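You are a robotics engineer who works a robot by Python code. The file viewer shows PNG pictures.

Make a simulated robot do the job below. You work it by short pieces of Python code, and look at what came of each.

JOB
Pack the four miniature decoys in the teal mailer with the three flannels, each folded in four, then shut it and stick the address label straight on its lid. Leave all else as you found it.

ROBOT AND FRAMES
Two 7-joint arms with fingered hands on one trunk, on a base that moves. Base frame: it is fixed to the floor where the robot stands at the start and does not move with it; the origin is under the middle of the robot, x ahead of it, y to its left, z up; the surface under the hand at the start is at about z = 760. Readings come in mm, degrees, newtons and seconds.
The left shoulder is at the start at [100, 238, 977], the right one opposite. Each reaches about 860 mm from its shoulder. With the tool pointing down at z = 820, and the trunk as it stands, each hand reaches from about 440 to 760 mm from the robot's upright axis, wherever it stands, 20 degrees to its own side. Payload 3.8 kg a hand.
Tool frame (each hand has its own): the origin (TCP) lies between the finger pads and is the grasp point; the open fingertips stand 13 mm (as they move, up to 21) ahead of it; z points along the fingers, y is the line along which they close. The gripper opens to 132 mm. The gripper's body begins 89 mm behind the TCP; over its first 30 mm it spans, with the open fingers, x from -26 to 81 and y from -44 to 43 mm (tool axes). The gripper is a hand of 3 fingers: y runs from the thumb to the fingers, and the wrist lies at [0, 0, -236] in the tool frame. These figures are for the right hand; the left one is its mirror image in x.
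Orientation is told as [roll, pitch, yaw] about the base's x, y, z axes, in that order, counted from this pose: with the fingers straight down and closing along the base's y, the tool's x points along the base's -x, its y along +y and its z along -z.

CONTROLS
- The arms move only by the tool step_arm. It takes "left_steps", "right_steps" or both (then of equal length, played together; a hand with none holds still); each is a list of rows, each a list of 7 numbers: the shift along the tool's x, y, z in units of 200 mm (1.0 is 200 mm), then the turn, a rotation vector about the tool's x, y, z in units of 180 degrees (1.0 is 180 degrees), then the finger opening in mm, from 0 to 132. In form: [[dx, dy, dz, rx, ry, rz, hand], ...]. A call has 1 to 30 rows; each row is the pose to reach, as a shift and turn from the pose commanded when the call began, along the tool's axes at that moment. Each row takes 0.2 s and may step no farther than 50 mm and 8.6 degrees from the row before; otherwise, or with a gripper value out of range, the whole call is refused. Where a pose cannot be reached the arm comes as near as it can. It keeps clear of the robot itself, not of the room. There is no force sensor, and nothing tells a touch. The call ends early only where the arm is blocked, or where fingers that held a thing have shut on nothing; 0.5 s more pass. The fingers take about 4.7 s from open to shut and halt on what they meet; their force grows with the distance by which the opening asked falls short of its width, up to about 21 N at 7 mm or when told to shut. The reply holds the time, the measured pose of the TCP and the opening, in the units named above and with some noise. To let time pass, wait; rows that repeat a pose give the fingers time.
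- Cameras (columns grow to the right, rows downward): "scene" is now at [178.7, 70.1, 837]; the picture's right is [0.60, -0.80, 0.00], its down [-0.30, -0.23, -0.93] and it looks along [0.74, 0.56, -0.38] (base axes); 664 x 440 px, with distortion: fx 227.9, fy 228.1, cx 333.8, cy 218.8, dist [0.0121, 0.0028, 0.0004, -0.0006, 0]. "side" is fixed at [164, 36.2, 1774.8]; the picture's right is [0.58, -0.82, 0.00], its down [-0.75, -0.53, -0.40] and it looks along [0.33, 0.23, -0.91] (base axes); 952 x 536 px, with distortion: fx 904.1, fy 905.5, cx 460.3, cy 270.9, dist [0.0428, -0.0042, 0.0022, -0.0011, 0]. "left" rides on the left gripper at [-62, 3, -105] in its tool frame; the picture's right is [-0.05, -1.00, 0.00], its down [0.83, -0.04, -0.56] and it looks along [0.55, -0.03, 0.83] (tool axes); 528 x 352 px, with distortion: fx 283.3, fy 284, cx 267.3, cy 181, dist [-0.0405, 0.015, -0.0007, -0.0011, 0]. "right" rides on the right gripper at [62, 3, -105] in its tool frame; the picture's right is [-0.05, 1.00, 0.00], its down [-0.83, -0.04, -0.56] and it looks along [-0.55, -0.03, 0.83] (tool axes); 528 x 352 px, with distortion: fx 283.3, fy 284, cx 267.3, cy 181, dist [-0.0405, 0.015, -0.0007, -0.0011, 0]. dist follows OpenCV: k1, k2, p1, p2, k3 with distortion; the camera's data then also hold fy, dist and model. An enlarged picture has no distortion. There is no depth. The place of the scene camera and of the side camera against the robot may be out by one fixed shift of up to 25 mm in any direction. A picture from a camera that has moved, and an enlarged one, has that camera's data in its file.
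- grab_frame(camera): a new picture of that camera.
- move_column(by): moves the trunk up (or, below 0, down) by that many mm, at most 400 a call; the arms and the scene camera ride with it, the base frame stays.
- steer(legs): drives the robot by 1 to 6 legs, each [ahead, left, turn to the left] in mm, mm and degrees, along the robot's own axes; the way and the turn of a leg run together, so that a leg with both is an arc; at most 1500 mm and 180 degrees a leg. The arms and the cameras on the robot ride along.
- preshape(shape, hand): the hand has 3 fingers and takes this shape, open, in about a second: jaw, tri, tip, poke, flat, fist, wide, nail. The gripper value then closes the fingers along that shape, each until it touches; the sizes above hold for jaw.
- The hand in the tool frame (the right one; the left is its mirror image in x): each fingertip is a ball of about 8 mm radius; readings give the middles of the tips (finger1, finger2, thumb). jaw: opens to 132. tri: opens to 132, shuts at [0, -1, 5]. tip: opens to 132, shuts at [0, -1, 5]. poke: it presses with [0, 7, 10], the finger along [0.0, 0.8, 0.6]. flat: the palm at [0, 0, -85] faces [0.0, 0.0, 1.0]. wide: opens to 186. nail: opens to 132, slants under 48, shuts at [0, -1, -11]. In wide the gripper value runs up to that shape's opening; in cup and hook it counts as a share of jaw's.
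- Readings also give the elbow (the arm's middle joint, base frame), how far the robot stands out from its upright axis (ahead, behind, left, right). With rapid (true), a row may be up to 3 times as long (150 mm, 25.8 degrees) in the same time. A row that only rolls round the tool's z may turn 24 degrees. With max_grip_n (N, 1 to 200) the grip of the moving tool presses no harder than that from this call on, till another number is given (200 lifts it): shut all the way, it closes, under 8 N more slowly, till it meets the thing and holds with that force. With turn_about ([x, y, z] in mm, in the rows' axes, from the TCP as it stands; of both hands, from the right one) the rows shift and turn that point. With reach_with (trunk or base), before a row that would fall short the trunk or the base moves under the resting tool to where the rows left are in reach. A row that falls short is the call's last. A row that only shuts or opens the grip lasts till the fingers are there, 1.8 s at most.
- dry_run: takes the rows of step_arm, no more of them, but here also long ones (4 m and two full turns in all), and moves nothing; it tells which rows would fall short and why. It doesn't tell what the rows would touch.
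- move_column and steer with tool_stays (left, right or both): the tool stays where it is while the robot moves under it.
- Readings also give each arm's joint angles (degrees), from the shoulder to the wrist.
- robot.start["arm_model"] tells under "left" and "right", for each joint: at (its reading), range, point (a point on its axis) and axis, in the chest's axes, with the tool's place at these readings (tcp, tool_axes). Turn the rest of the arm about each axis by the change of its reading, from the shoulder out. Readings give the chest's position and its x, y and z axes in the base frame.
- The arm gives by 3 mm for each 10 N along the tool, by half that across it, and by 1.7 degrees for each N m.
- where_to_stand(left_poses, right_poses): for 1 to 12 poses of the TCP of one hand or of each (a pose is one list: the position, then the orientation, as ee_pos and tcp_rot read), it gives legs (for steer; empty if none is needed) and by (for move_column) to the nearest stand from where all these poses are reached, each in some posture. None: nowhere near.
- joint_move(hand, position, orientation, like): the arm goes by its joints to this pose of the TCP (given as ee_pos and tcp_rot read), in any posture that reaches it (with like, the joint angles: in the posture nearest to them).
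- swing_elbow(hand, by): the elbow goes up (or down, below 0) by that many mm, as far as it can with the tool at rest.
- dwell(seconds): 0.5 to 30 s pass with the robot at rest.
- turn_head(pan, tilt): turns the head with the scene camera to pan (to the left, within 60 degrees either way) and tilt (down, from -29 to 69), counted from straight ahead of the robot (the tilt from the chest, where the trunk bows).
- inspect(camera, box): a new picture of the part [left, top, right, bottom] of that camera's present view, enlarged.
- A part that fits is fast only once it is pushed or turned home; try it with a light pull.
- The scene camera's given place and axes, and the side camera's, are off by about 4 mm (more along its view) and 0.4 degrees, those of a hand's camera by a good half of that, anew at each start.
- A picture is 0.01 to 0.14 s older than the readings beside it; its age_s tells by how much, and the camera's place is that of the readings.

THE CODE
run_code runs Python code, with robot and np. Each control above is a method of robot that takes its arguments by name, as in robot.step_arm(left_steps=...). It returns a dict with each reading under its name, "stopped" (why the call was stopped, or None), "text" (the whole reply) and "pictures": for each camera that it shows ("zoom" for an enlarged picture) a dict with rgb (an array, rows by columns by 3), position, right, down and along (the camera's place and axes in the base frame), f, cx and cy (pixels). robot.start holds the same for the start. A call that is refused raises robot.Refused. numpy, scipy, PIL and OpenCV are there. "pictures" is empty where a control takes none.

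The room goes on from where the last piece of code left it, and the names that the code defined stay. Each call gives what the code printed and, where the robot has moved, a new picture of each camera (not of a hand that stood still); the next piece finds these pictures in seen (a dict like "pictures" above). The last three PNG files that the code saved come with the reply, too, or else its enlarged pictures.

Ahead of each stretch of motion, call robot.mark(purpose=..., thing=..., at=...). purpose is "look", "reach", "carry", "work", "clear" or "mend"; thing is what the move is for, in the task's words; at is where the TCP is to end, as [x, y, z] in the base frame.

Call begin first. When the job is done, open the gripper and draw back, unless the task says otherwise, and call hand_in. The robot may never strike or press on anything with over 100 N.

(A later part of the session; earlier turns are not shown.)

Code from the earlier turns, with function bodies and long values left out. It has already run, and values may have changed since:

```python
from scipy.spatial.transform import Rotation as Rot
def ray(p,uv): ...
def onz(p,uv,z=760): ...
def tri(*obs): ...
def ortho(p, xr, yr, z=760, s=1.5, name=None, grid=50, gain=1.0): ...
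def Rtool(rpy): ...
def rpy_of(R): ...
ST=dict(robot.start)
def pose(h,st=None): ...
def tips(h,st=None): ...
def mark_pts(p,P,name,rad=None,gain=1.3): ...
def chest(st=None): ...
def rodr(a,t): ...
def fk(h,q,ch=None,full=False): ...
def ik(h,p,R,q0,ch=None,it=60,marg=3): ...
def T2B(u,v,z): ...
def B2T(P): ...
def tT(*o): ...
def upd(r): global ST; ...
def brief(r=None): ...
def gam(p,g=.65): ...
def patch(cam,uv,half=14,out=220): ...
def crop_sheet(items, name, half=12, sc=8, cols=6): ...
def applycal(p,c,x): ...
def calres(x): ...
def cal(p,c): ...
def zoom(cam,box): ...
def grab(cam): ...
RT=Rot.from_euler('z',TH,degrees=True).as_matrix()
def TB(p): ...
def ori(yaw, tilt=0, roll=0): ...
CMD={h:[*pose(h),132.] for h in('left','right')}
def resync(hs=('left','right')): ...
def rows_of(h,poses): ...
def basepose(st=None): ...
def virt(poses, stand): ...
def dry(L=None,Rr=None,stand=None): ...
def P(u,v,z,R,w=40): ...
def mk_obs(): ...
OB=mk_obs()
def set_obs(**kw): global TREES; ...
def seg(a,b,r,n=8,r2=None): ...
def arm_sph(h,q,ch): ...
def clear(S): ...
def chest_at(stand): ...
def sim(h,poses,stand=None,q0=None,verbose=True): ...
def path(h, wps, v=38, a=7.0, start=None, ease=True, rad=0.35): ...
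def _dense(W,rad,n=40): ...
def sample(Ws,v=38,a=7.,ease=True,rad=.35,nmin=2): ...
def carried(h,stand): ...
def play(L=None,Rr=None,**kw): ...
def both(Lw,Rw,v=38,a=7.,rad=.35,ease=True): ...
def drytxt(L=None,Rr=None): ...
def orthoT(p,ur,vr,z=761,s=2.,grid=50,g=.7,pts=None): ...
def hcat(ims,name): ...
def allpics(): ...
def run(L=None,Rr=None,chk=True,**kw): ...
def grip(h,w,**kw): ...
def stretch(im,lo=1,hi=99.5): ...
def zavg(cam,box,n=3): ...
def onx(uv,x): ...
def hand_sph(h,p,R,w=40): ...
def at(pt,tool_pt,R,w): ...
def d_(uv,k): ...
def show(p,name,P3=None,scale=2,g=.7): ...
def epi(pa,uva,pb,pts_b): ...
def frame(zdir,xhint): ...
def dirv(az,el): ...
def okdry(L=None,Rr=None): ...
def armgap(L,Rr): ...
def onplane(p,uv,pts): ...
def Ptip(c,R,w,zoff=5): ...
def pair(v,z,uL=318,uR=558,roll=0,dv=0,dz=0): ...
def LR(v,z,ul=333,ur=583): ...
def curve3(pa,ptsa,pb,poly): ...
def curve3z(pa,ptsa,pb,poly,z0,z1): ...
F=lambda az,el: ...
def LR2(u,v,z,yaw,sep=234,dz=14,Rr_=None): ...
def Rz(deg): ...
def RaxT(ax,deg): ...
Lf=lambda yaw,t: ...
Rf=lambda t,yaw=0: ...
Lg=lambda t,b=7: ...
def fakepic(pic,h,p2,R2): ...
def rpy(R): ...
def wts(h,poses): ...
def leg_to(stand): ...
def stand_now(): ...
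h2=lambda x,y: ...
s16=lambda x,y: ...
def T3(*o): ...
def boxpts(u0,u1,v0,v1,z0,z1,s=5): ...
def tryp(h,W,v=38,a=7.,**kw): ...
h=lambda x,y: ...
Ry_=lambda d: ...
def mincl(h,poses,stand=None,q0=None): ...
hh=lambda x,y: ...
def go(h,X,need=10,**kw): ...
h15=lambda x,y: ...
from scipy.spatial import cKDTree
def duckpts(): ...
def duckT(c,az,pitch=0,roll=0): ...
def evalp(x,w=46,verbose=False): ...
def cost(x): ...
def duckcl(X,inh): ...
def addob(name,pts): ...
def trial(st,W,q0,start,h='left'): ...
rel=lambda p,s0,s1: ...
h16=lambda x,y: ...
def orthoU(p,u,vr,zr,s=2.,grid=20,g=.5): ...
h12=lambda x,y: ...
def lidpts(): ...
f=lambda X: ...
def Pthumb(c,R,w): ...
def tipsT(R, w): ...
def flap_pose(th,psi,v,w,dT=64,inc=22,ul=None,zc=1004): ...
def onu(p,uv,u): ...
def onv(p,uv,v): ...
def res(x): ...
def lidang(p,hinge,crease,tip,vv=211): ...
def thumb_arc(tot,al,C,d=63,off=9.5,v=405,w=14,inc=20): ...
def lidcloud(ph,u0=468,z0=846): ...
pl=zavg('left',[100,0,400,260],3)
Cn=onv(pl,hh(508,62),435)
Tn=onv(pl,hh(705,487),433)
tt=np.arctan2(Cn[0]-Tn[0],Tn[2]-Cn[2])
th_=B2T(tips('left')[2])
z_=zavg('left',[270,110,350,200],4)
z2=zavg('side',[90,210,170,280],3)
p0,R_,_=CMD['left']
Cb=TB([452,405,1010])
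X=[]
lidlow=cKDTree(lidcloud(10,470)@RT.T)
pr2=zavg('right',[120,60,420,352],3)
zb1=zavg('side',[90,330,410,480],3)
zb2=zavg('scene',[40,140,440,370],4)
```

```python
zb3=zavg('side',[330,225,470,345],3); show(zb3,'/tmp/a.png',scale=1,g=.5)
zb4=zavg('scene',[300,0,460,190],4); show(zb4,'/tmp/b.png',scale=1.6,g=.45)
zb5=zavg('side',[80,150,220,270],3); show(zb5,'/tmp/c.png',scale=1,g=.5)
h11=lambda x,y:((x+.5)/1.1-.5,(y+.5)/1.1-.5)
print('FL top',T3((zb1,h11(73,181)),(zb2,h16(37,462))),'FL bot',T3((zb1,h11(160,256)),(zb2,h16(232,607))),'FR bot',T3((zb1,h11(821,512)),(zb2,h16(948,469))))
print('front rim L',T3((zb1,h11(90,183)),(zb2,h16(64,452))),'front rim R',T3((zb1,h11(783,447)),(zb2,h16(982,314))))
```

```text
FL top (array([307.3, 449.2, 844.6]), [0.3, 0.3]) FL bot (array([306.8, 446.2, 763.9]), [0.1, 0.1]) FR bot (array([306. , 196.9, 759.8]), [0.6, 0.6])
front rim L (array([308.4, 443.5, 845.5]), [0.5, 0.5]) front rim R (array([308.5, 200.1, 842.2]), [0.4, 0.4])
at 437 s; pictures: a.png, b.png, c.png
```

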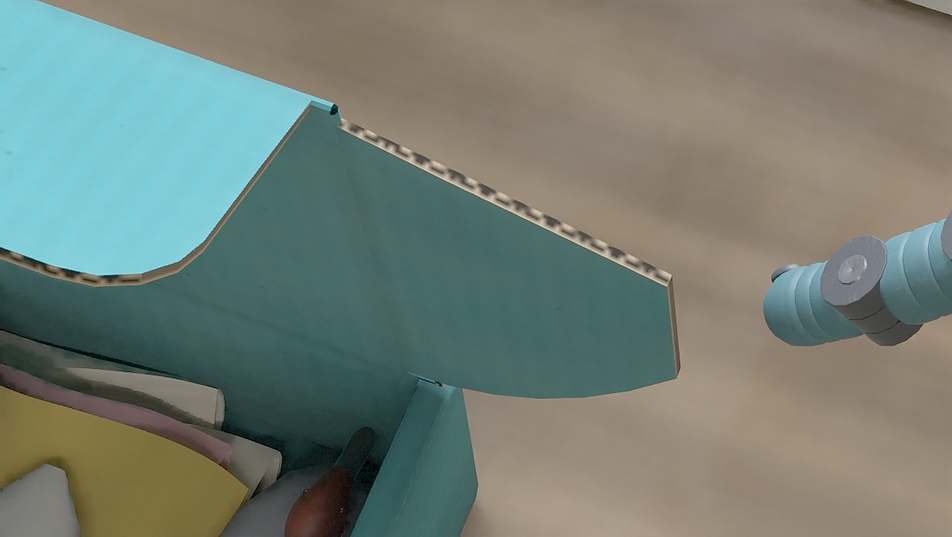

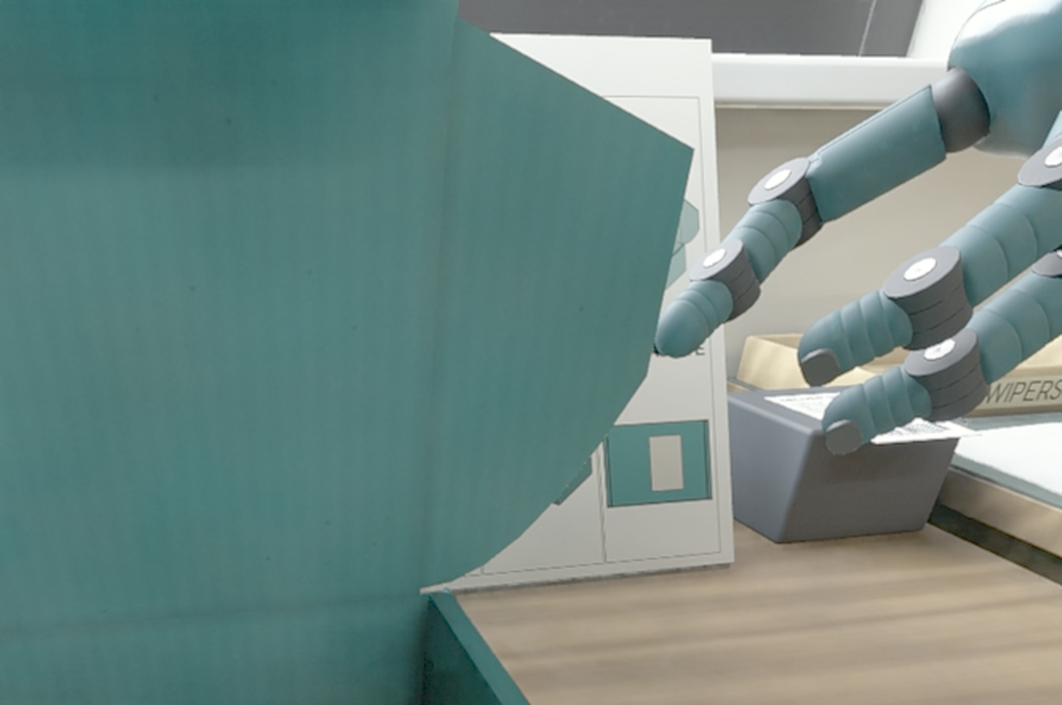

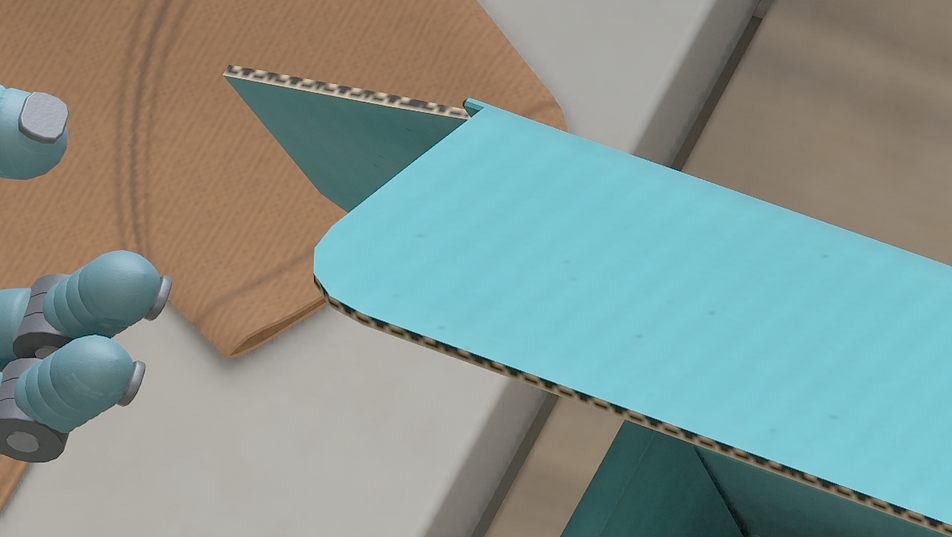

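```python
F_={}
for nm,a,b in(('wingtop',(668,286),(693,150)),('winglow',(677,377),(646,377)),('root',(340,128),(459,19)),('hinge',(412,373),(420,592))):
    F_[nm],e=T3((zb3,a),(zb4,h16(*b))); print(nm,F_[nm],e)
print('left hinge end',B2T(onz(zb2,h16(327,139),846)).round(1),onu(zb2,h16(327,139),471).round(1))
zb6=zavg('scene',[0,0,180,190],4); show(zb6,'/tmp/a.png',scale=1.6,g=.45)
pr=zavg('right',[170,40,330,300],4); show(pr,'/tmp/b.png',P3=np.array(list(F_.values()))@RT.T,scale=2,g=.5)
pl=zavg('left',[0,0,330,220],4); show(pl,'/tmp/c.png',scale=2,g=.5)
```

```text
wingtop [466.4 133.7 974.4] [1.1, 1.1]
winglow [469.  133.5 914.9] [0.9, 0.9]
root [ 465.8  206.3 1000.4] [0.8, 0.8]
hinge [473.1 206.  844.2] [1.3, 1.3]
left hinge end [471.7 436.4 846. ] [471.  436.1 846.3]
at 437 s; pictures: a.png, b.png, c.png
```

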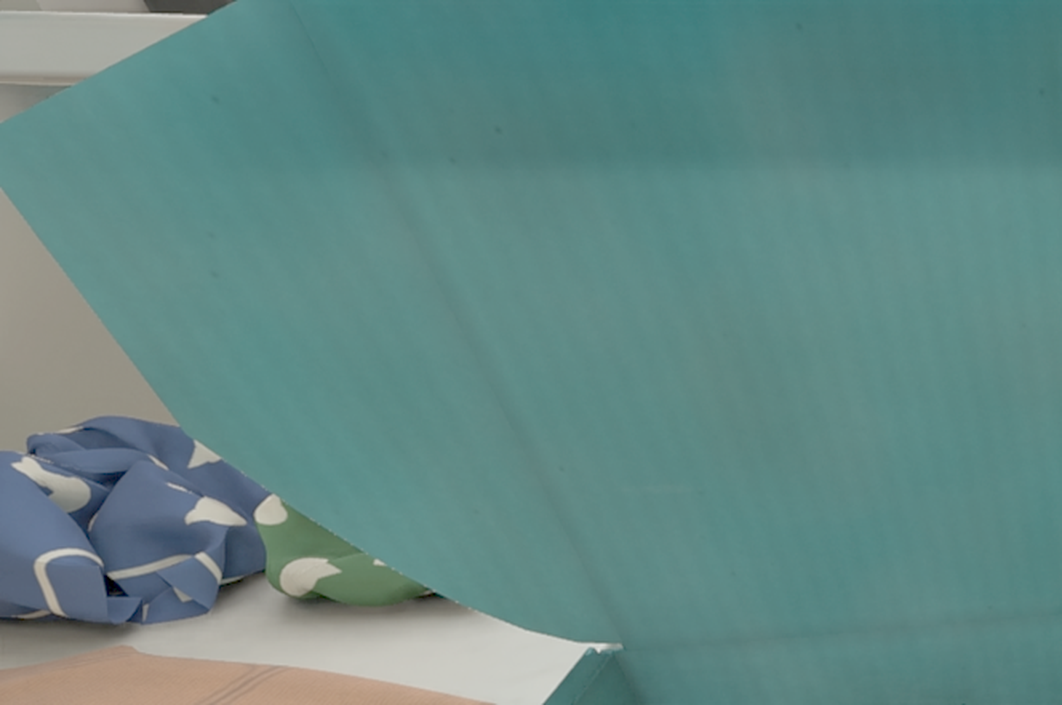

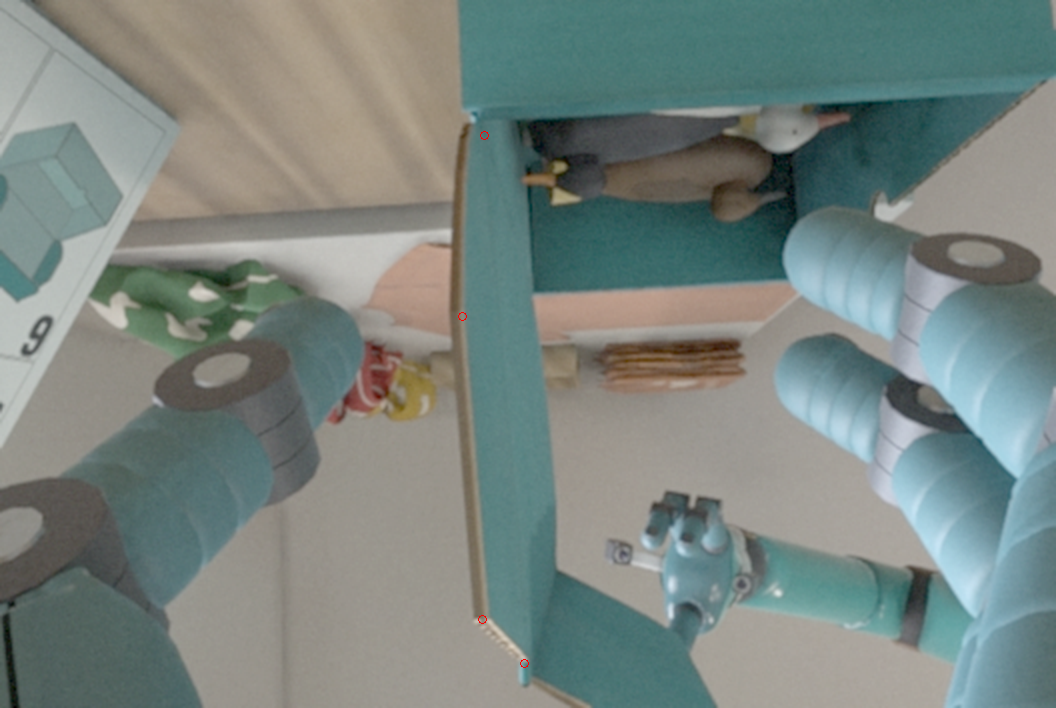

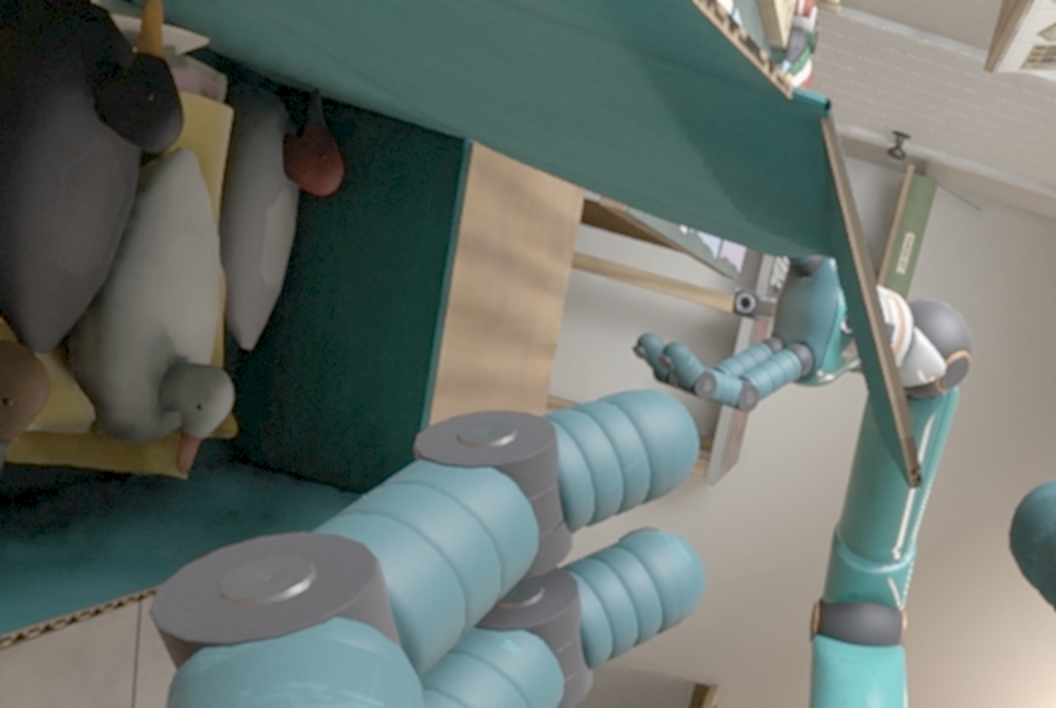

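```python
HG={'right':np.array([474,207.5,843.]),'left':np.array([470,435.5,846.5])}; SGN={'right':1,'left':-1}
def lidax(h,ph):
    t=np.radians(ph); return np.array([[-np.sin(t),0,np.cos(t)],[0,SGN[h],0],[-np.cos(t),0,-np.sin(t)]]).T   # columns r,s,n
def LP(h,ph,rsn): return HG[h]+lidax(h,ph)@np.array(rsn,float)
def two_point(h,Ft,Tt,zhint,fx):
    # finger (tool x = fx) on Ft, thumb on Tt (table frame)
    d=np.array(Ft)-Tt; w=np.sqrt(d@d-145)-16.6; a=np.array([fx,w+16.6,1.])
    R=Rot.align_vectors([TB(d),TB(zhint)],[a,[0,0,1]],weights=[np.inf,1])[0].as_matrix()
    return (TB(Tt)-R@np.array([0,-(w/2+8.6),4]),R,w)
_rr=np.arange(0,157.1,2.); _dd=np.interp(_rr,[0,12,22,40,71,131,157],[0,24,36,52,72.5,72.5,0])
WG=np.array([[r,d] for r,D in zip(_rr,_dd) for d in np.r_[np.arange(0,D,2.),D]])
def wingpts(h,ph,th):
    t=np.radians(th); return HG[h]+np.c_[WG[:,0],-WG[:,1]*np.cos(t),WG[:,1]*np.sin(t)]@lidax(h,ph).T
def lidpan(h,ph):
    g=np.mgrid[0:162:3,0:231:3].reshape(2,-1).T; return HG[h]+np.c_[g,np.zeros(len(g))]@lidax(h,ph).T
def flappts(h,ph,th):
    g=np.mgrid[0:76:2.5,5:227:3].reshape(2,-1).T; t=np.radians(th); return HG[h]+np.c_[161+g[:,0]*np.cos(t),g[:,1],g[:,0]*np.sin(t)]@lidax(h,ph).T
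def gap(h,pose_,pts,idx=False):
    S=hand_sph(h,*pose_); d,i=cKDTree(pts@RT.T).query(S[:,:3]); g=d-S[:,3]-1.5
    return (g.min(),int(g.argmin()),pts[i[g.argmin()]]) if idx else round(g.min(),1)
def hold(h,ph,th=98,rF=62,dF=50,rT=88,sT=13,nT=-9.5,inc=42):
    t=np.radians(th); A=lidax(h,ph)
    Ft=LP(h,ph,[rF,-dF*np.cos(t)-9.5*np.sin(t),dF*np.sin(t)-9.5*np.cos(t)]); Tt=LP(h,ph,[rT,sT,nT])
    zh=A@np.array([-np.sin(np.radians(inc)),np.cos(np.radians(inc)),0])
    return two_point(h,Ft,Tt,zh,-12 if h=='right' else 12)
g=np.mgrid[306:475:3,197:449:3,760:845:3].reshape(3,-1).T
m=(g[:,0]<=309)|(g[:,0]>=471)|(g[:,1]<=205)|(g[:,1]>=440); addob('box',g[m])
for k in('lid',): OB.pop(k,None); TREES.pop(k,None)
for h_ in('right','left'):
    for ph in (6,25,40,45):
        p=hold(h_,ph); q,e=ik(h_,p[0],p[1],np.array(ST[h_+'_joint angles']),chest(),marg=1)
        zz=lidax(h_,ph).T@B2T(p[1][:,2])
        print(h_,ph,B2T(p[0]).round(0),'w %.0f'%p[2],'z',zz.round(2),q.round(0),round(e,1),'wing',gap(h_,p,wingpts(h_,ph,98),1)[:2],'lid',gap(h_,p,lidpan(h_,ph),1)[:2],'flap',gap(h_,p,flappts(h_,ph,58)),'box',round(clear(hand_sph(h_,*p))['box'],1))
```

```text
right 6 [449. 206. 915.] w 50 z [-0.64  0.76 -0.07] [  44.   53.  -18.  113.   90.  -70. -171.] 5.8 wing (np.float64(0.23598007469168536), 43) lid (np.float64(0.07499272869060825), 57) flap 31.7 box 34.8
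right 25 [427. 206. 903.] w 50 z [-0.64  0.76 -0.07] [  94.   84. -102.  127.   89.   -3. -171.] 1.0 wing (np.float64(0.23598007469166227), 43) lid (np.float64(0.07499272869066687), 57) flap 31.7 box 19.0
right 40 [413. 206. 889.] w 50 z [-0.64  0.76 -0.07] [  36.   74.  -40.  131.   59.  -21. -171.] 0.1 wing (np.float64(0.23598007469173332), 43) lid (np.float64(0.07499272869051765), 57) flap 31.7 box 3.7
right 45 [409. 206. 883.] w 50 z [-0.64  0.76 -0.07] [  31.   71.  -38.  131.   51.  -19. -171.] 0.1 wing (np.float64(0.23598007469164273), 43) lid (np.float64(0.07499272869069706), 57) flap 31.7 box -3.0
left 6 [445. 437. 918.] w 50 z [-0.64  0.76 -0.07] [ 86.  82. -83. 115. -47.  30. -17.] 0.2 wing (np.float64(0.23598007469169602), 29) lid (np.float64(0.07499272869069173), 57) flap 31.7 box 38.3
left 25 [423. 437. 906.] w 50 z [-0.64  0.76 -0.07] [  97.   87. -106.  127.  -39.    3.  -44.] 0.0 wing (np.float64(0.23598007469165516), 29) lid (np.float64(0.07499272869065443), 57) flap 31.7 box 22.5
left 40 [409. 437. 892.] w 50 z [-0.64  0.76 -0.07] [ 65.  87. -78. 132. -13.  -8. -91.] 0.0 wing (np.float64(0.23598007469172444), 29) lid (np.float64(0.07499272869054785), 57) flap 31.7 box 7.1
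left 45 [405. 437. 887.] w 50 z [-0.64  0.76 -0.07] [  51.   85.  -65.  133.  -13.   -9. -100.] 0.0 wing (np.float64(0.23598007469171023), 29) lid (np.float64(0.07499272869072904), 57) flap 31.7 box -0.0
at 437 s; pictures: none, as the robot has not moved
```

```python
def wing_ball(h,ph,th,r,d,off=9.5):
    t=np.radians(th); return LP(h,ph,[r,-d*np.cos(t)-off*np.sin(t),d*np.sin(t)-off*np.cos(t)])
Rw=ori(76,48); wR=70
def rthumb(ph,th,r,d,off=9.5): return Pthumb(wing_ball('right',ph,th,r,d,off),Rw,wR)
PHW=6
thsR=[2,8,15,23,31,39,47,55,63,71,79,86,92,96,98]
def parR(t): return (np.interp(t,[0,30,50,90],[3,9,9,PHW]),t,np.interp(t,[0,65,98],[61,61,80]),np.interp(t,[0,65,98],[56,56,47]))
XRa=[rthumb(3,0,64,85,22),rthumb(3,0,62,68,19),rthumb(3,0,61,57,14)]
XRf=[rthumb(*parR(t)) for t in thsR]
print('R gaps',[gap('right',p,wingpts('right',parR(t)[0],t)) for p,t in zip(XRf,thsR)],[gap('right',p,wingpts('right',3,0)) for p in XRa])
print('R flap',min(gap('right',p,flappts('right',6,58)) for p in XRf),mincl('right',XRa+XRf))
HL=dict(rF=82,dF=50,rT=104,inc=40)
pH_=hold('left',PHW,**HL); RL,wL=pH_[1],pH_[2]; print('wL',wL,(lidax('left',PHW).T@B2T(RL[:,2])).round(2))
def lfing(ph,th,r,d,off=9.5,fit=True):
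    p=(TB(wing_ball('left',ph,th,r,d,off))-RL@np.array([12,wL/2+8,5]),RL,wL)
    if fit:
        t=np.radians(th); nrm=TB(lidax('left',ph)@np.array([0,-np.sin(t),-np.cos(t)]))
        for k in range(6):
            g_=gap('left',p,wingpts('left',ph,th))
            if g_>-.3: break
            p=(p[0]+nrm*(-g_),RL,wL)
    return p
dL=lambda t:np.interp(t,[0,50,85],[57,57,50])
XLf=[lfing(PHW,t,82,dL(t)) for t in thsR]
print([ (t,gap('left',p,wingpts('left',PHW,t),1)[1],gap('left',p,lidpan('left',PHW))) for p,t in zip(XLf,thsR)])
print([B2T(p[0]).round(0).tolist() for p in XLf[::3]])
pre=(XLf[0][0]+TB([14,42,8]),RL,wL)
XLa=path('left',[P(440,570,1010,RaxT([0,1,0],-45)@ori(90,-62),wL),(pre[0]+TB([0,10,15]),RL,wL),pre],v=24)
print(len(XLa),min(gap('left',p,wingpts('left',3,0)) for p in XLa),mincl('left',XLa+XLf))
for ph in (20,40,50,54):
    a=hold('left',ph,**HL); b=rthumb(ph,98,80,47)
    print(ph,round(clear(hand_sph('left',*a))['box'],1),round(clear(hand_sph('right',*b))['box'],1),gap('right',b,flappts('right',ph,58)),gap('right',b,wingpts('right',ph,98)),gap('right',b,lidpan('right',ph)))
```

```text
R gaps [np.float64(-0.3), np.float64(-0.4), np.float64(-0.5), np.float64(-0.7), np.float64(-0.8), np.float64(-0.8), np.float64(-0.9), np.float64(-0.9), np.float64(-0.9), np.float64(-0.9), np.float64(-0.9), np.float64(-0.8), np.float64(-0.8), np.float64(-0.8), np.float64(-0.7)] [np.float64(16.3), np.float64(9.2), np.float64(4.2)]
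R flap 52.8 (array([  59.93868838,   81.72080622,  -51.71971263,  132.43560571,
         93.25615223,  -36.59561559, -108.33136726]), np.float64(0.2889412772596797), {'hbox': (36, 11)}, array([ 182., -213., 1118.]))
wL 48.346490218939984 [-0.64  0.77 -0.02]
[(2, 25, np.float64(51.1)), (8, 25, np.float64(50.4)), (15, 25, np.float64(49.6)), (23, 27, np.float64(49.1)), (31, 27, np.float64(45.5)), (39, 29, np.float64(37.1)), (47, 29, np.float64(29.3)), (55, 29, np.float64(21.5)), (63, 29, np.float64(13.9)), (71, 29, np.float64(7.3)), (79, 29, np.float64(2.7)), (86, 29, np.float64(1.6)), (92, 29, np.float64(0.6)), (96, 29, np.float64(0.1)), (98, 29, np.float64(0.1))]
[[512.0, 492.0, 943.0], [483.0, 492.0, 940.0], [458.0, 480.0, 938.0], [447.0, 461.0, 937.0], [443.0, 442.0, 936.0]]
11 29.6 (array([ 70.19326445,  79.26453416, -58.73728059, 112.6535786 ,
       -56.40607542,  43.02880079,  -6.04671998]), np.float64(0.23302779943222468), {}, array([ 212.,  827., 1130.]))
20 44.5 40.6 44.9 -0.7 33.1
40 21.8 13.1 27.2 -0.7 30.1
50 5.1 3.5 12.8 -0.7 28.9
54 -1.4 -0.9 7.6 -0.7 28.3
at 437 s; pictures: none, as the robot has not moved
```

```python
XR=path('right',[XRa[0],XRa[2]],v=14)+XRf[:7]
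print(len(XR),len(XLa),min(gap('right',p,wingpts('right',3,0)) for p in XR[:-7]))
robot.mark(purpose='work',thing="mailer's right wing",at=XRf[-1][0].tolist())
r=run(XLa,XR); print(ST['right_fingertips'])
pl=zavg('left',[0,0,528,352],2); show(pl,'/tmp/a.png',scale=2,g=.55)
z_=zavg('side',[80,130,470,480],2); show(z_,'/tmp/b.png',P3=np.vstack([wingpts('right',9,47)[::97],wingpts('left',9,0)[::97]])@RT.T,scale=1.1,g=.5)
```

```text
13 11 4.2
left ikerr 0.2 head 312 qend [ 71.  76. -54.  86. -45.  63. -25.] {}
right ikerr 0.3 head 265 qend [  53.   85.  -49.  127.  106.  -35. -126.] {'hbox': (41, 12)}
left at [525.4 534.6 951.5] err [-0.3  0.4  0.2] ang 0.3 w 48.2 q [70, 76, -53, 85, -46, 64, -25] elb [ 225.  818. 1121.]
right at [387.  170.7 901. ] err [-0.   0.5  0.5] ang 0.3 w 69.3 q [54, 86, -51, 127, 106, -34, -126] elb [ 158. -225. 1126.]
[[12.1, 42.3, 4.7], [-11.5, 43.1, 5.0], [0.0, -43.6, 3.8]]
at 440 s; pictures: scene, right, left, side, a.png, b.png
```

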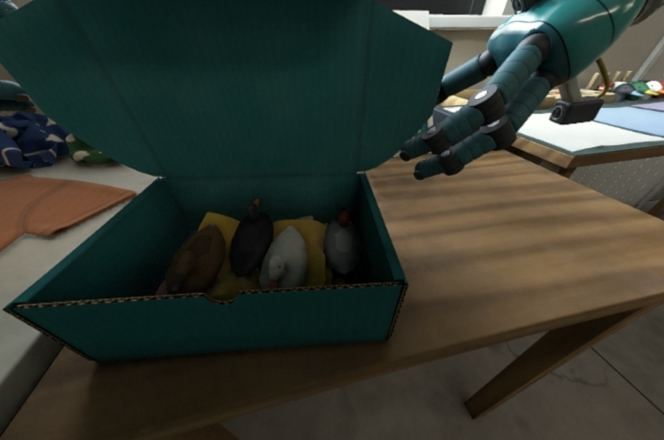

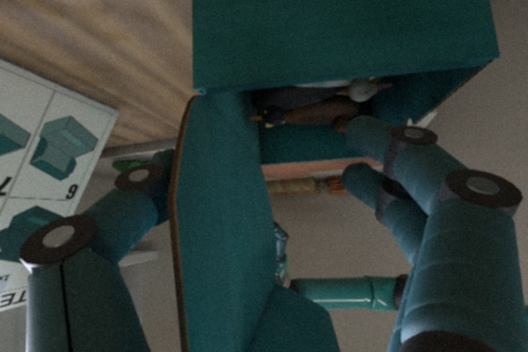

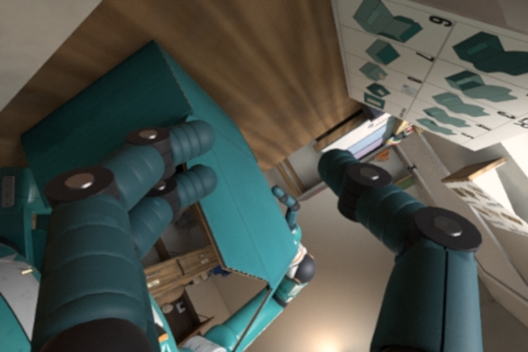

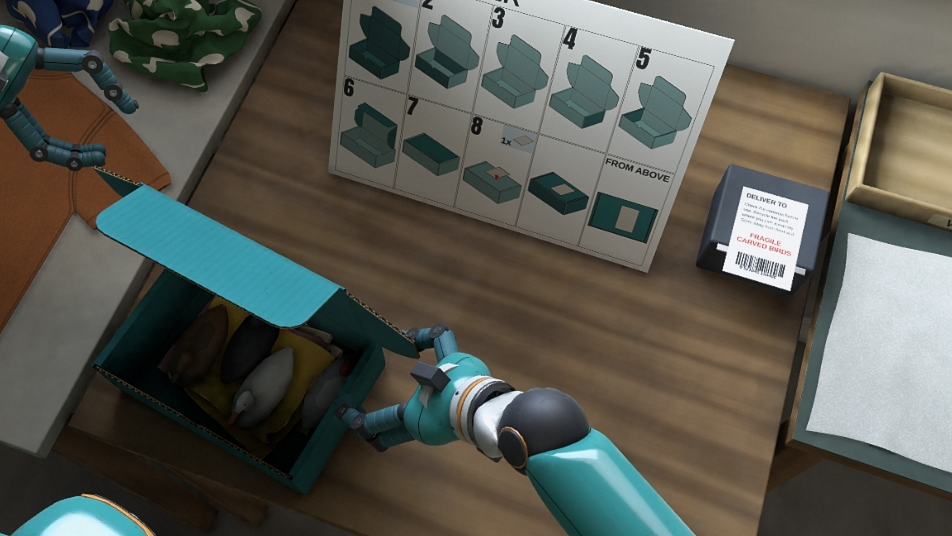

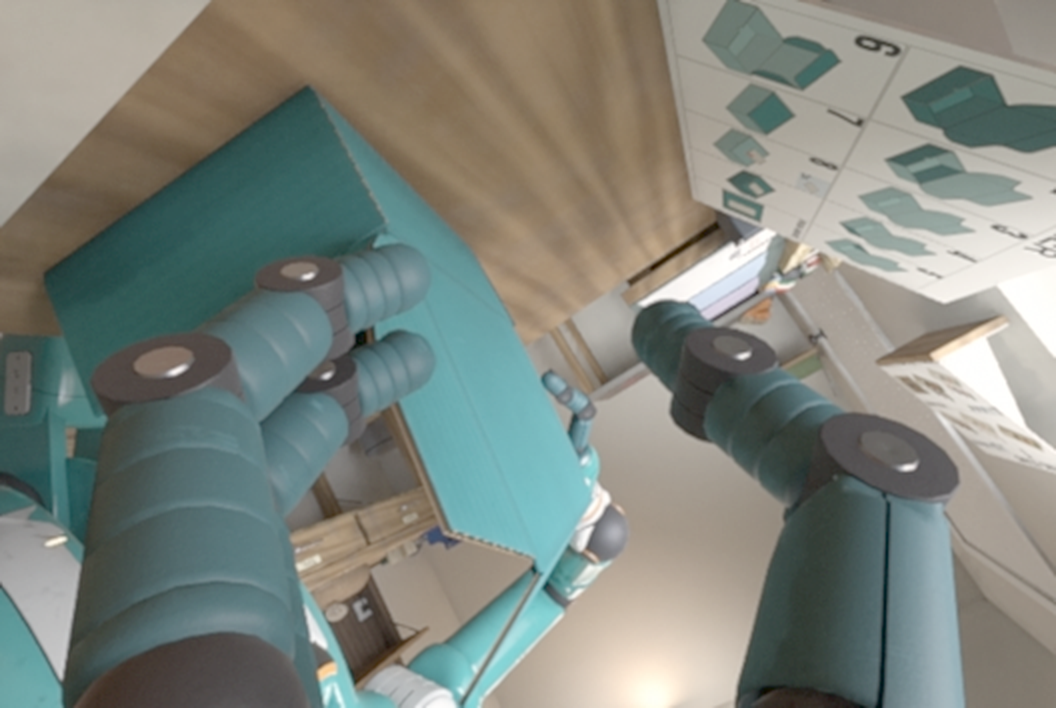

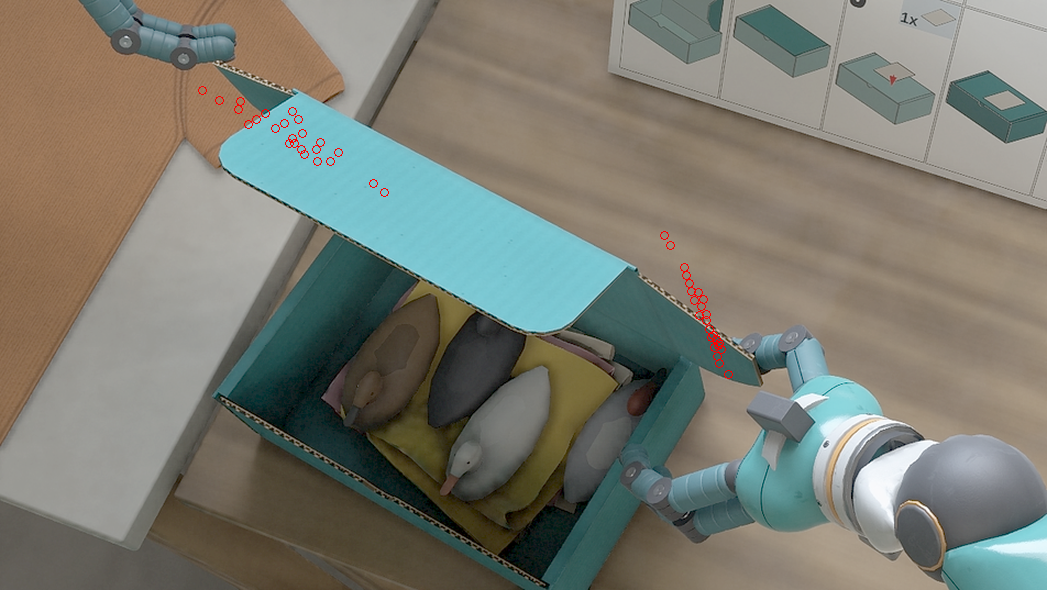

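```python
zb1=zavg('side',[80,320,400,510],3); show(zb1,'/tmp/a.png',scale=1.1,g=.5)
zb2=zavg('scene',[0,130,440,380],4); show(zb2,'/tmp/b.png',scale=1.6,g=.45)
zb3=zavg('side',[310,270,450,380],3); show(zb3,'/tmp/c.png',scale=1,g=.5)
```

```text
at 440 s; pictures: a.png, b.png, c.png
```

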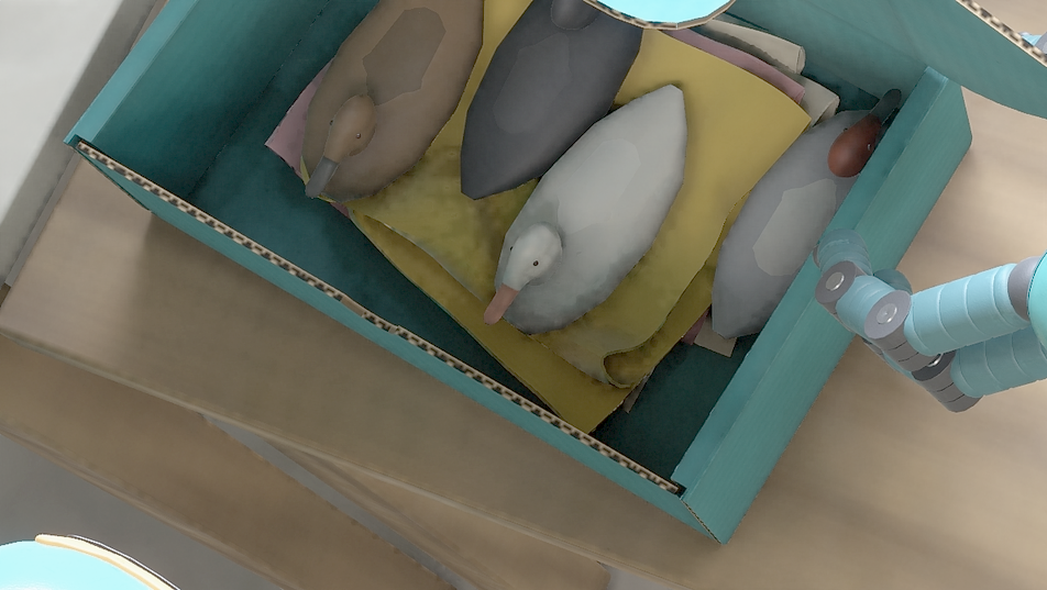

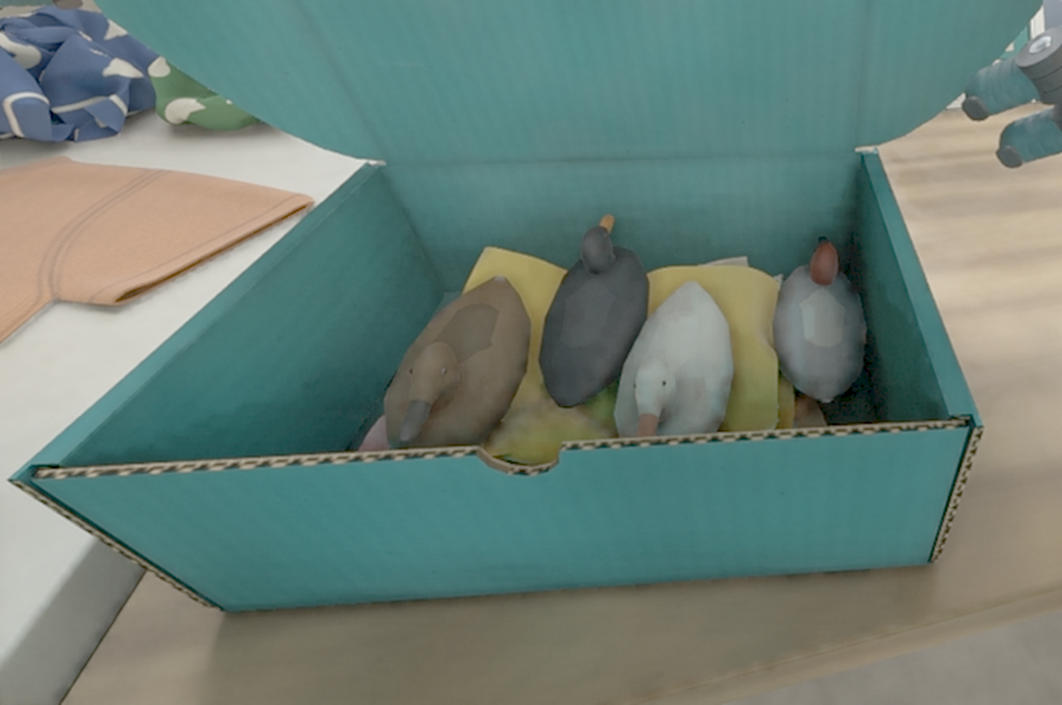

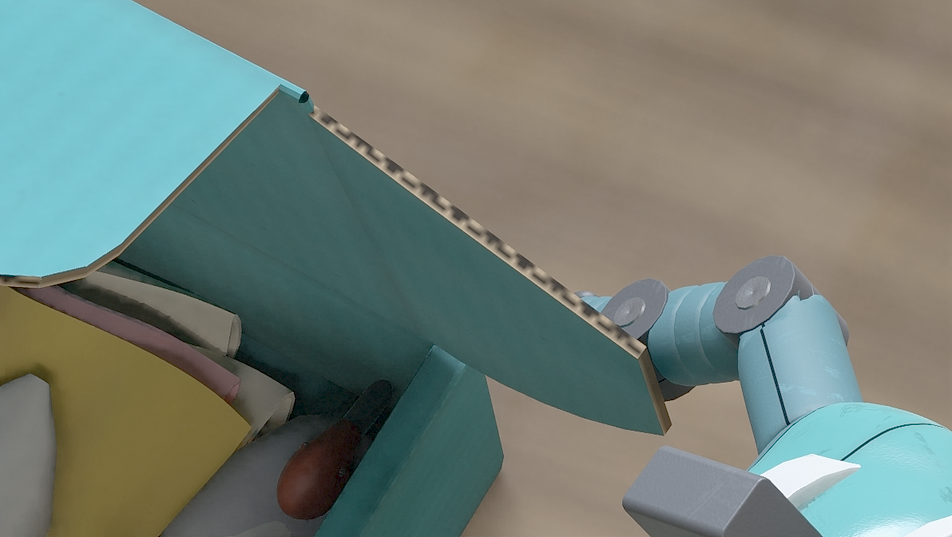

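```python
FL=T3((zb1,h11(64,143)),(zb2,h16(8,480)))[0]; FLb=T3((zb1,h11(151,212)),(zb2,h16(224,610)))[0]; FRb=T3((zb1,h11(724,545)),(zb2,h16(933,562)))[0]
rl=T3((zb1,h11(79,145)),(zb2,h16(35,472)))[0]; rr_=T3((zb1,h11(680,490)),(zb2,h16(970,421)))[0]
print(FL,FLb,FRb,rl,rr_, 'yaw',np.degrees(np.arctan2(-(rl-rr_)[0],(rl-rr_)[1])))
print('hinge ends',B2T(onz(zb2,h16(386,163),846)).round(1),B2T(onz(zb2,h16(856,149),844)).round(1))
print('wing top',B2T(onz(zb3,(639,358),973)).round(1),'low',B2T(onz(zb3,(664,435),914)).round(1),'root',B2T(onz(zb3,(313,117),999)).round(1))
print('table edge',[B2T(onz(zb1,h11(*q),760)).round(1) for q in((5,330),(400,470),(740,585))])
print([B2T(t).round(1) for t in tips('right')],[B2T(t).round(1) for t in tips('left')])
```

```text
[304.  471.7 845.5] [304.7 470.1 762.5] [268.5 223.6 758.3] [305.  466.4 845.8] [270.2 225.7 842.9] yaw -8.226722464108175
hinge ends [466.4 436.1 846. ] [437.6 208.7 844. ]
wing top [405.7 139.4 973. ] low [410.3 138.8 914. ] root [421. 210. 999.]
table edge [array([247.2, 499.7, 760. ]), array([251.5, 341.9, 760. ]), array([256.7, 211.8, 760. ])]
[array([344.8, 176.7, 888.9]), array([348. , 192.4, 906.2]), array([429.9, 162.6, 898.5])] [array([509. , 547.7, 924.3]), array([494. , 535.4, 938.5]), array([551.2, 520.4, 966.7])]
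at 440 s; pictures: none, as the robot has not moved
```

```python
def Pfing(h,c,R,w): return (TB(c)-R@np.array([-12 if h=='right' else 12,w/2+8,5]),R,w)
X=path('right',[Pfing('right',[392,170,908],Rw,70),Pfing('right',[467,166,908],Rw,70)],v=12)
robot.mark(purpose='mend',thing='teal mailer',at=X[-1][0].tolist())
r=go('right',X,need={'hbox':5})
zb1=zavg('side',[80,320,410,500],3); show(zb1,'/tmp/a.png',scale=1.1,g=.5)
zb2=zavg('scene',[0,130,440,380],4); show(zb2,'/tmp/b.png',scale=1.6,g=.45)
```

```text
12 ik 0.3 {} elb [ 215. -190. 1089.]
right ikerr 0.3 head 271 qend [  62.   73.  -49.   99.  116.  -50. -142.] {'hbox': (42, 0)}
right at [505.8 144.5 902.2] err [-0.   0.3 -0.2] ang 0.3 w 69.6 q [62, 72, -48, 99, 115, -50, -141] elb [ 214. -190. 1087.]
at 443 s; pictures: scene, right, side, a.png, b.png
```

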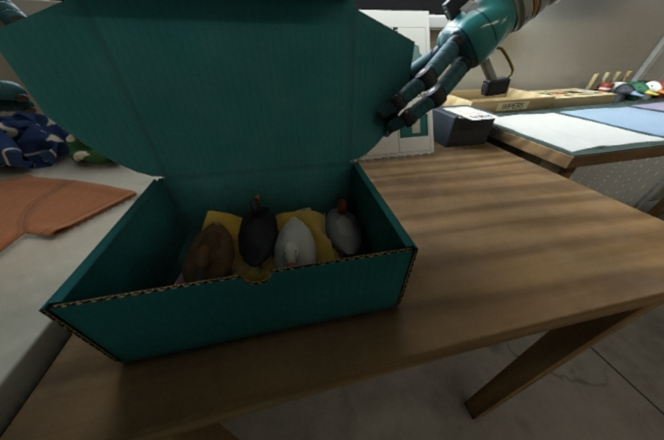

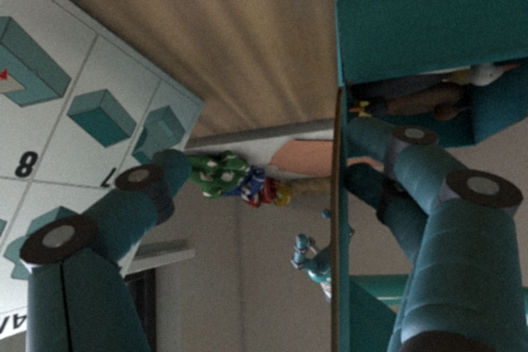

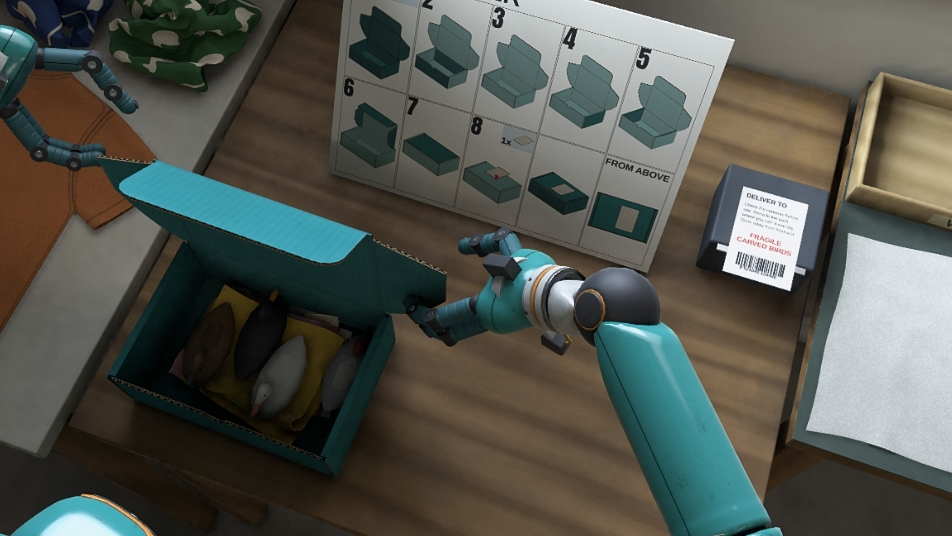

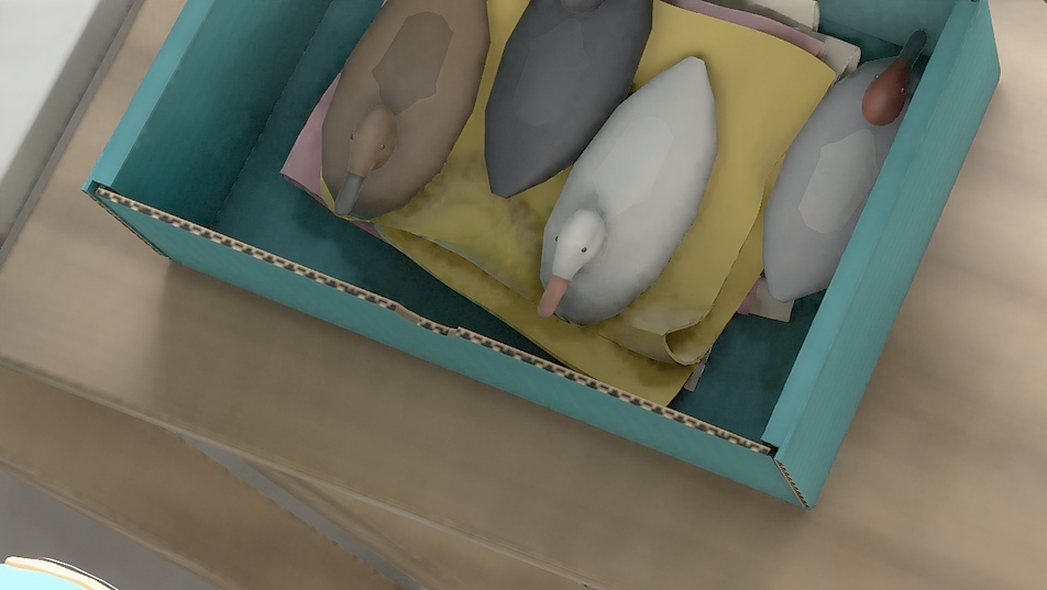

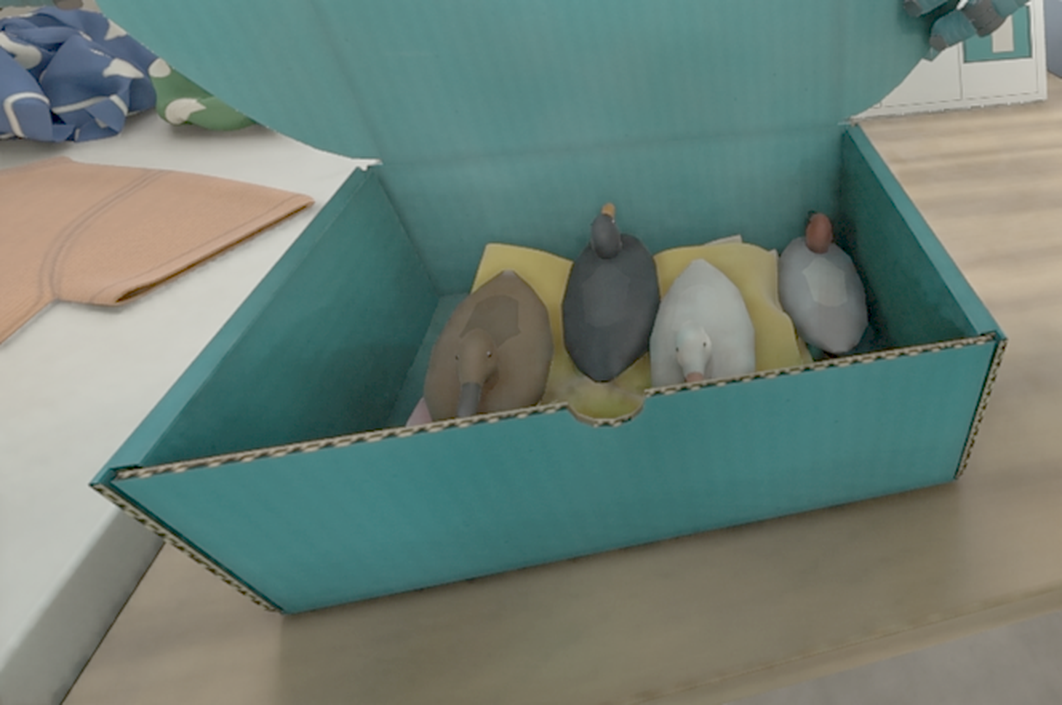

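```python
FL=T3((zb1,h11(82,189)),(zb2,h16(90,485)))[0]; FRb=T3((zb1,h11(810,509)),(zb2,h16(958,478)))[0]
rl=T3((zb1,h11(99,190)),(zb2,h16(115,474)))[0]; rr_=T3((zb1,h11(770,450)),(zb2,h16(994,338)))[0]
print(FL,FRb,rl,rr_, 'yaw',np.degrees(np.arctan2(-(rl-rr_)[0],(rl-rr_)[1])))
print('hinge ends',B2T(onz(zb2,h16(381,162),846)).round(1),B2T(onz(zb2,h16(838,123),844)).round(1))
def in_tool(h,p,uv,x):
    p0,R=pose(h); o,d=ray(p,uv); o=(o-p0)@R; d=d@R; return (o+d*(x-o[0])/d[0]).round(1)
print(ST['left_fingertips'])
for nm,q,x in(('f distal',(298,270),-22),('f mid',(163,363),-23),('f2 distal',(321,371),2),('t distal',(733,347),-10),('t mid',(889,450),-11),('f tip',(394,280),-12),('t tip',(668,335),0)):
    print(nm,in_tool('left',pl,hh(*q),x))
z_=zavg('side',[10,80,170,190],3); show(z_,'/tmp/a.png',P3=hand_sph('left',*pose('left'),48.2)[16:,:3],scale=1.1,g=.55)
```

```text
[298.9 451.9 844.5] [298.  200.1 759.6] [300.1 446.  845.8] [299.1 203.1 842.8] yaw -0.2358808390846217
hinge ends [468.2 439.  846. ] [470.4 209.2 844. ]
[[-12.2, 31.6, 5.7], [11.8, 31.5, 5.0], [0.1, -33.0, 3.6]]
f distal [-22.   43.8 -15.5]
f mid [-23.   49.7 -47.7]
f2 distal [  2.   44.2 -13. ]
t distal [-10.  -39.1 -15.3]
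t mid [-11.  -53.9 -45.2]
f tip [-12.   31.2   2.9]
t tip [  0.  -32.3   5.3]
at 443 s; pictures: a.png
```

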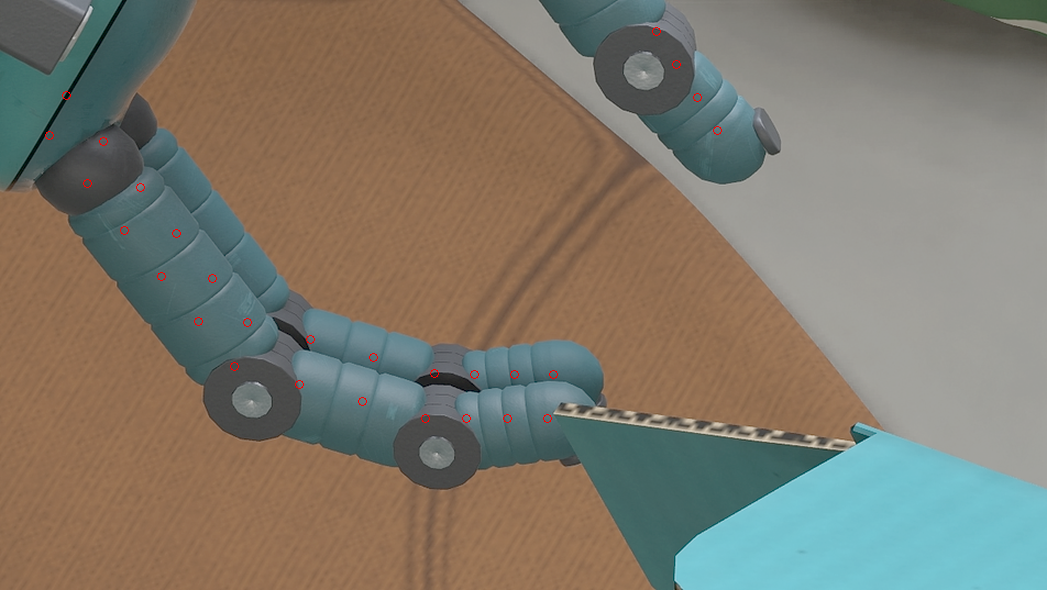

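```python
def RH(h,ph,beta,inc):
    A=lidax(h,ph); b,i=np.radians([beta,inc])
    z=A@np.array([-np.sin(i),np.cos(i)*np.cos(b),np.cos(i)*np.sin(b)]); y=A@np.array([0,-np.sin(b),np.cos(b)])
    return RT@np.c_[np.cross(y,z),y,z]
HG={'right':np.array([467,210.,843.]),'left':np.array([463,438.5,846.5])}
g=np.mgrid[298:467:3,200:452:3,760:845:3].reshape(3,-1).T
m=(g[:,0]<=301)|(g[:,0]>=463)|(g[:,1]<=208)|(g[:,1]>=443); addob('box',g[m])
wH=56
pre={h_:Pfing(h_,LP(h_,2.7,[110,-72.5-16,-16]),RH(h_,2.7,-30,50),wH) for h_ in HG}
for h_ in HG:
    q,e=ik(h_,*pre[h_][:2],np.array(ST[h_+'_joint angles']),chest(),marg=1); print(h_,B2T(pre[h_][0]).round(0),q.round(0),e,gap(h_,pre[h_],wingpts(h_,2.7,0),1))
WR=[Pfing('right',[455,150,912],Rw,70),Pfing('right',[453,112,925],ori(68,44),64),pre['right']]
WL=[Pfing('left',[490,542,945],RH('left',3,-10,44),52),Pfing('left',[482,538,952],RH('left',3,-22,48),55),pre['left']]
XL,XR=both(WL,WR,v=14,a=5)
print(len(XR),[gap('right',p,wingpts('right',2.7,0)) for p in XR],[gap('left',p,wingpts('left',2.7,0)) for p in XL])
```

```text
right [503.  93. 951.] [  67.   86.  -50.  111.  104.  -46. -115.] 0.024678331042574955 (np.float64(9.487568134204158), 41, array([461.34722591, 137.5       , 962.866785  ]))
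left [499. 556. 954.] [ 80.  93. -68. 112. -66.  39.  57.] 0.002812604737001017 (np.float64(9.48756813420407), 27, array([457.34722591, 511.        , 966.366785  ]))
16 [np.float64(-8.5), np.float64(-8.6), np.float64(-8.8), np.float64(-7.5), np.float64(-6.2), np.float64(-5.0), np.float64(-3.7), np.float64(-2.4), np.float64(-1.0), np.float64(-2.5), np.float64(0.6), np.float64(9.2), np.float64(14.3), np.float64(11.7), np.float64(10.5), np.float64(9.5)] [np.float64(31.6), np.float64(31.2), np.float64(30.9), np.float64(30.9), np.float64(31.0), np.float64(31.4), np.float64(31.8), np.float64(32.1), np.float64(32.2), np.float64(30.8), np.float64(28.7), np.float64(26.0), np.float64(20.9), np.float64(15.5), np.float64(11.3), np.float64(9.5)]
at 443 s; pictures: none, as the robot has not moved
```

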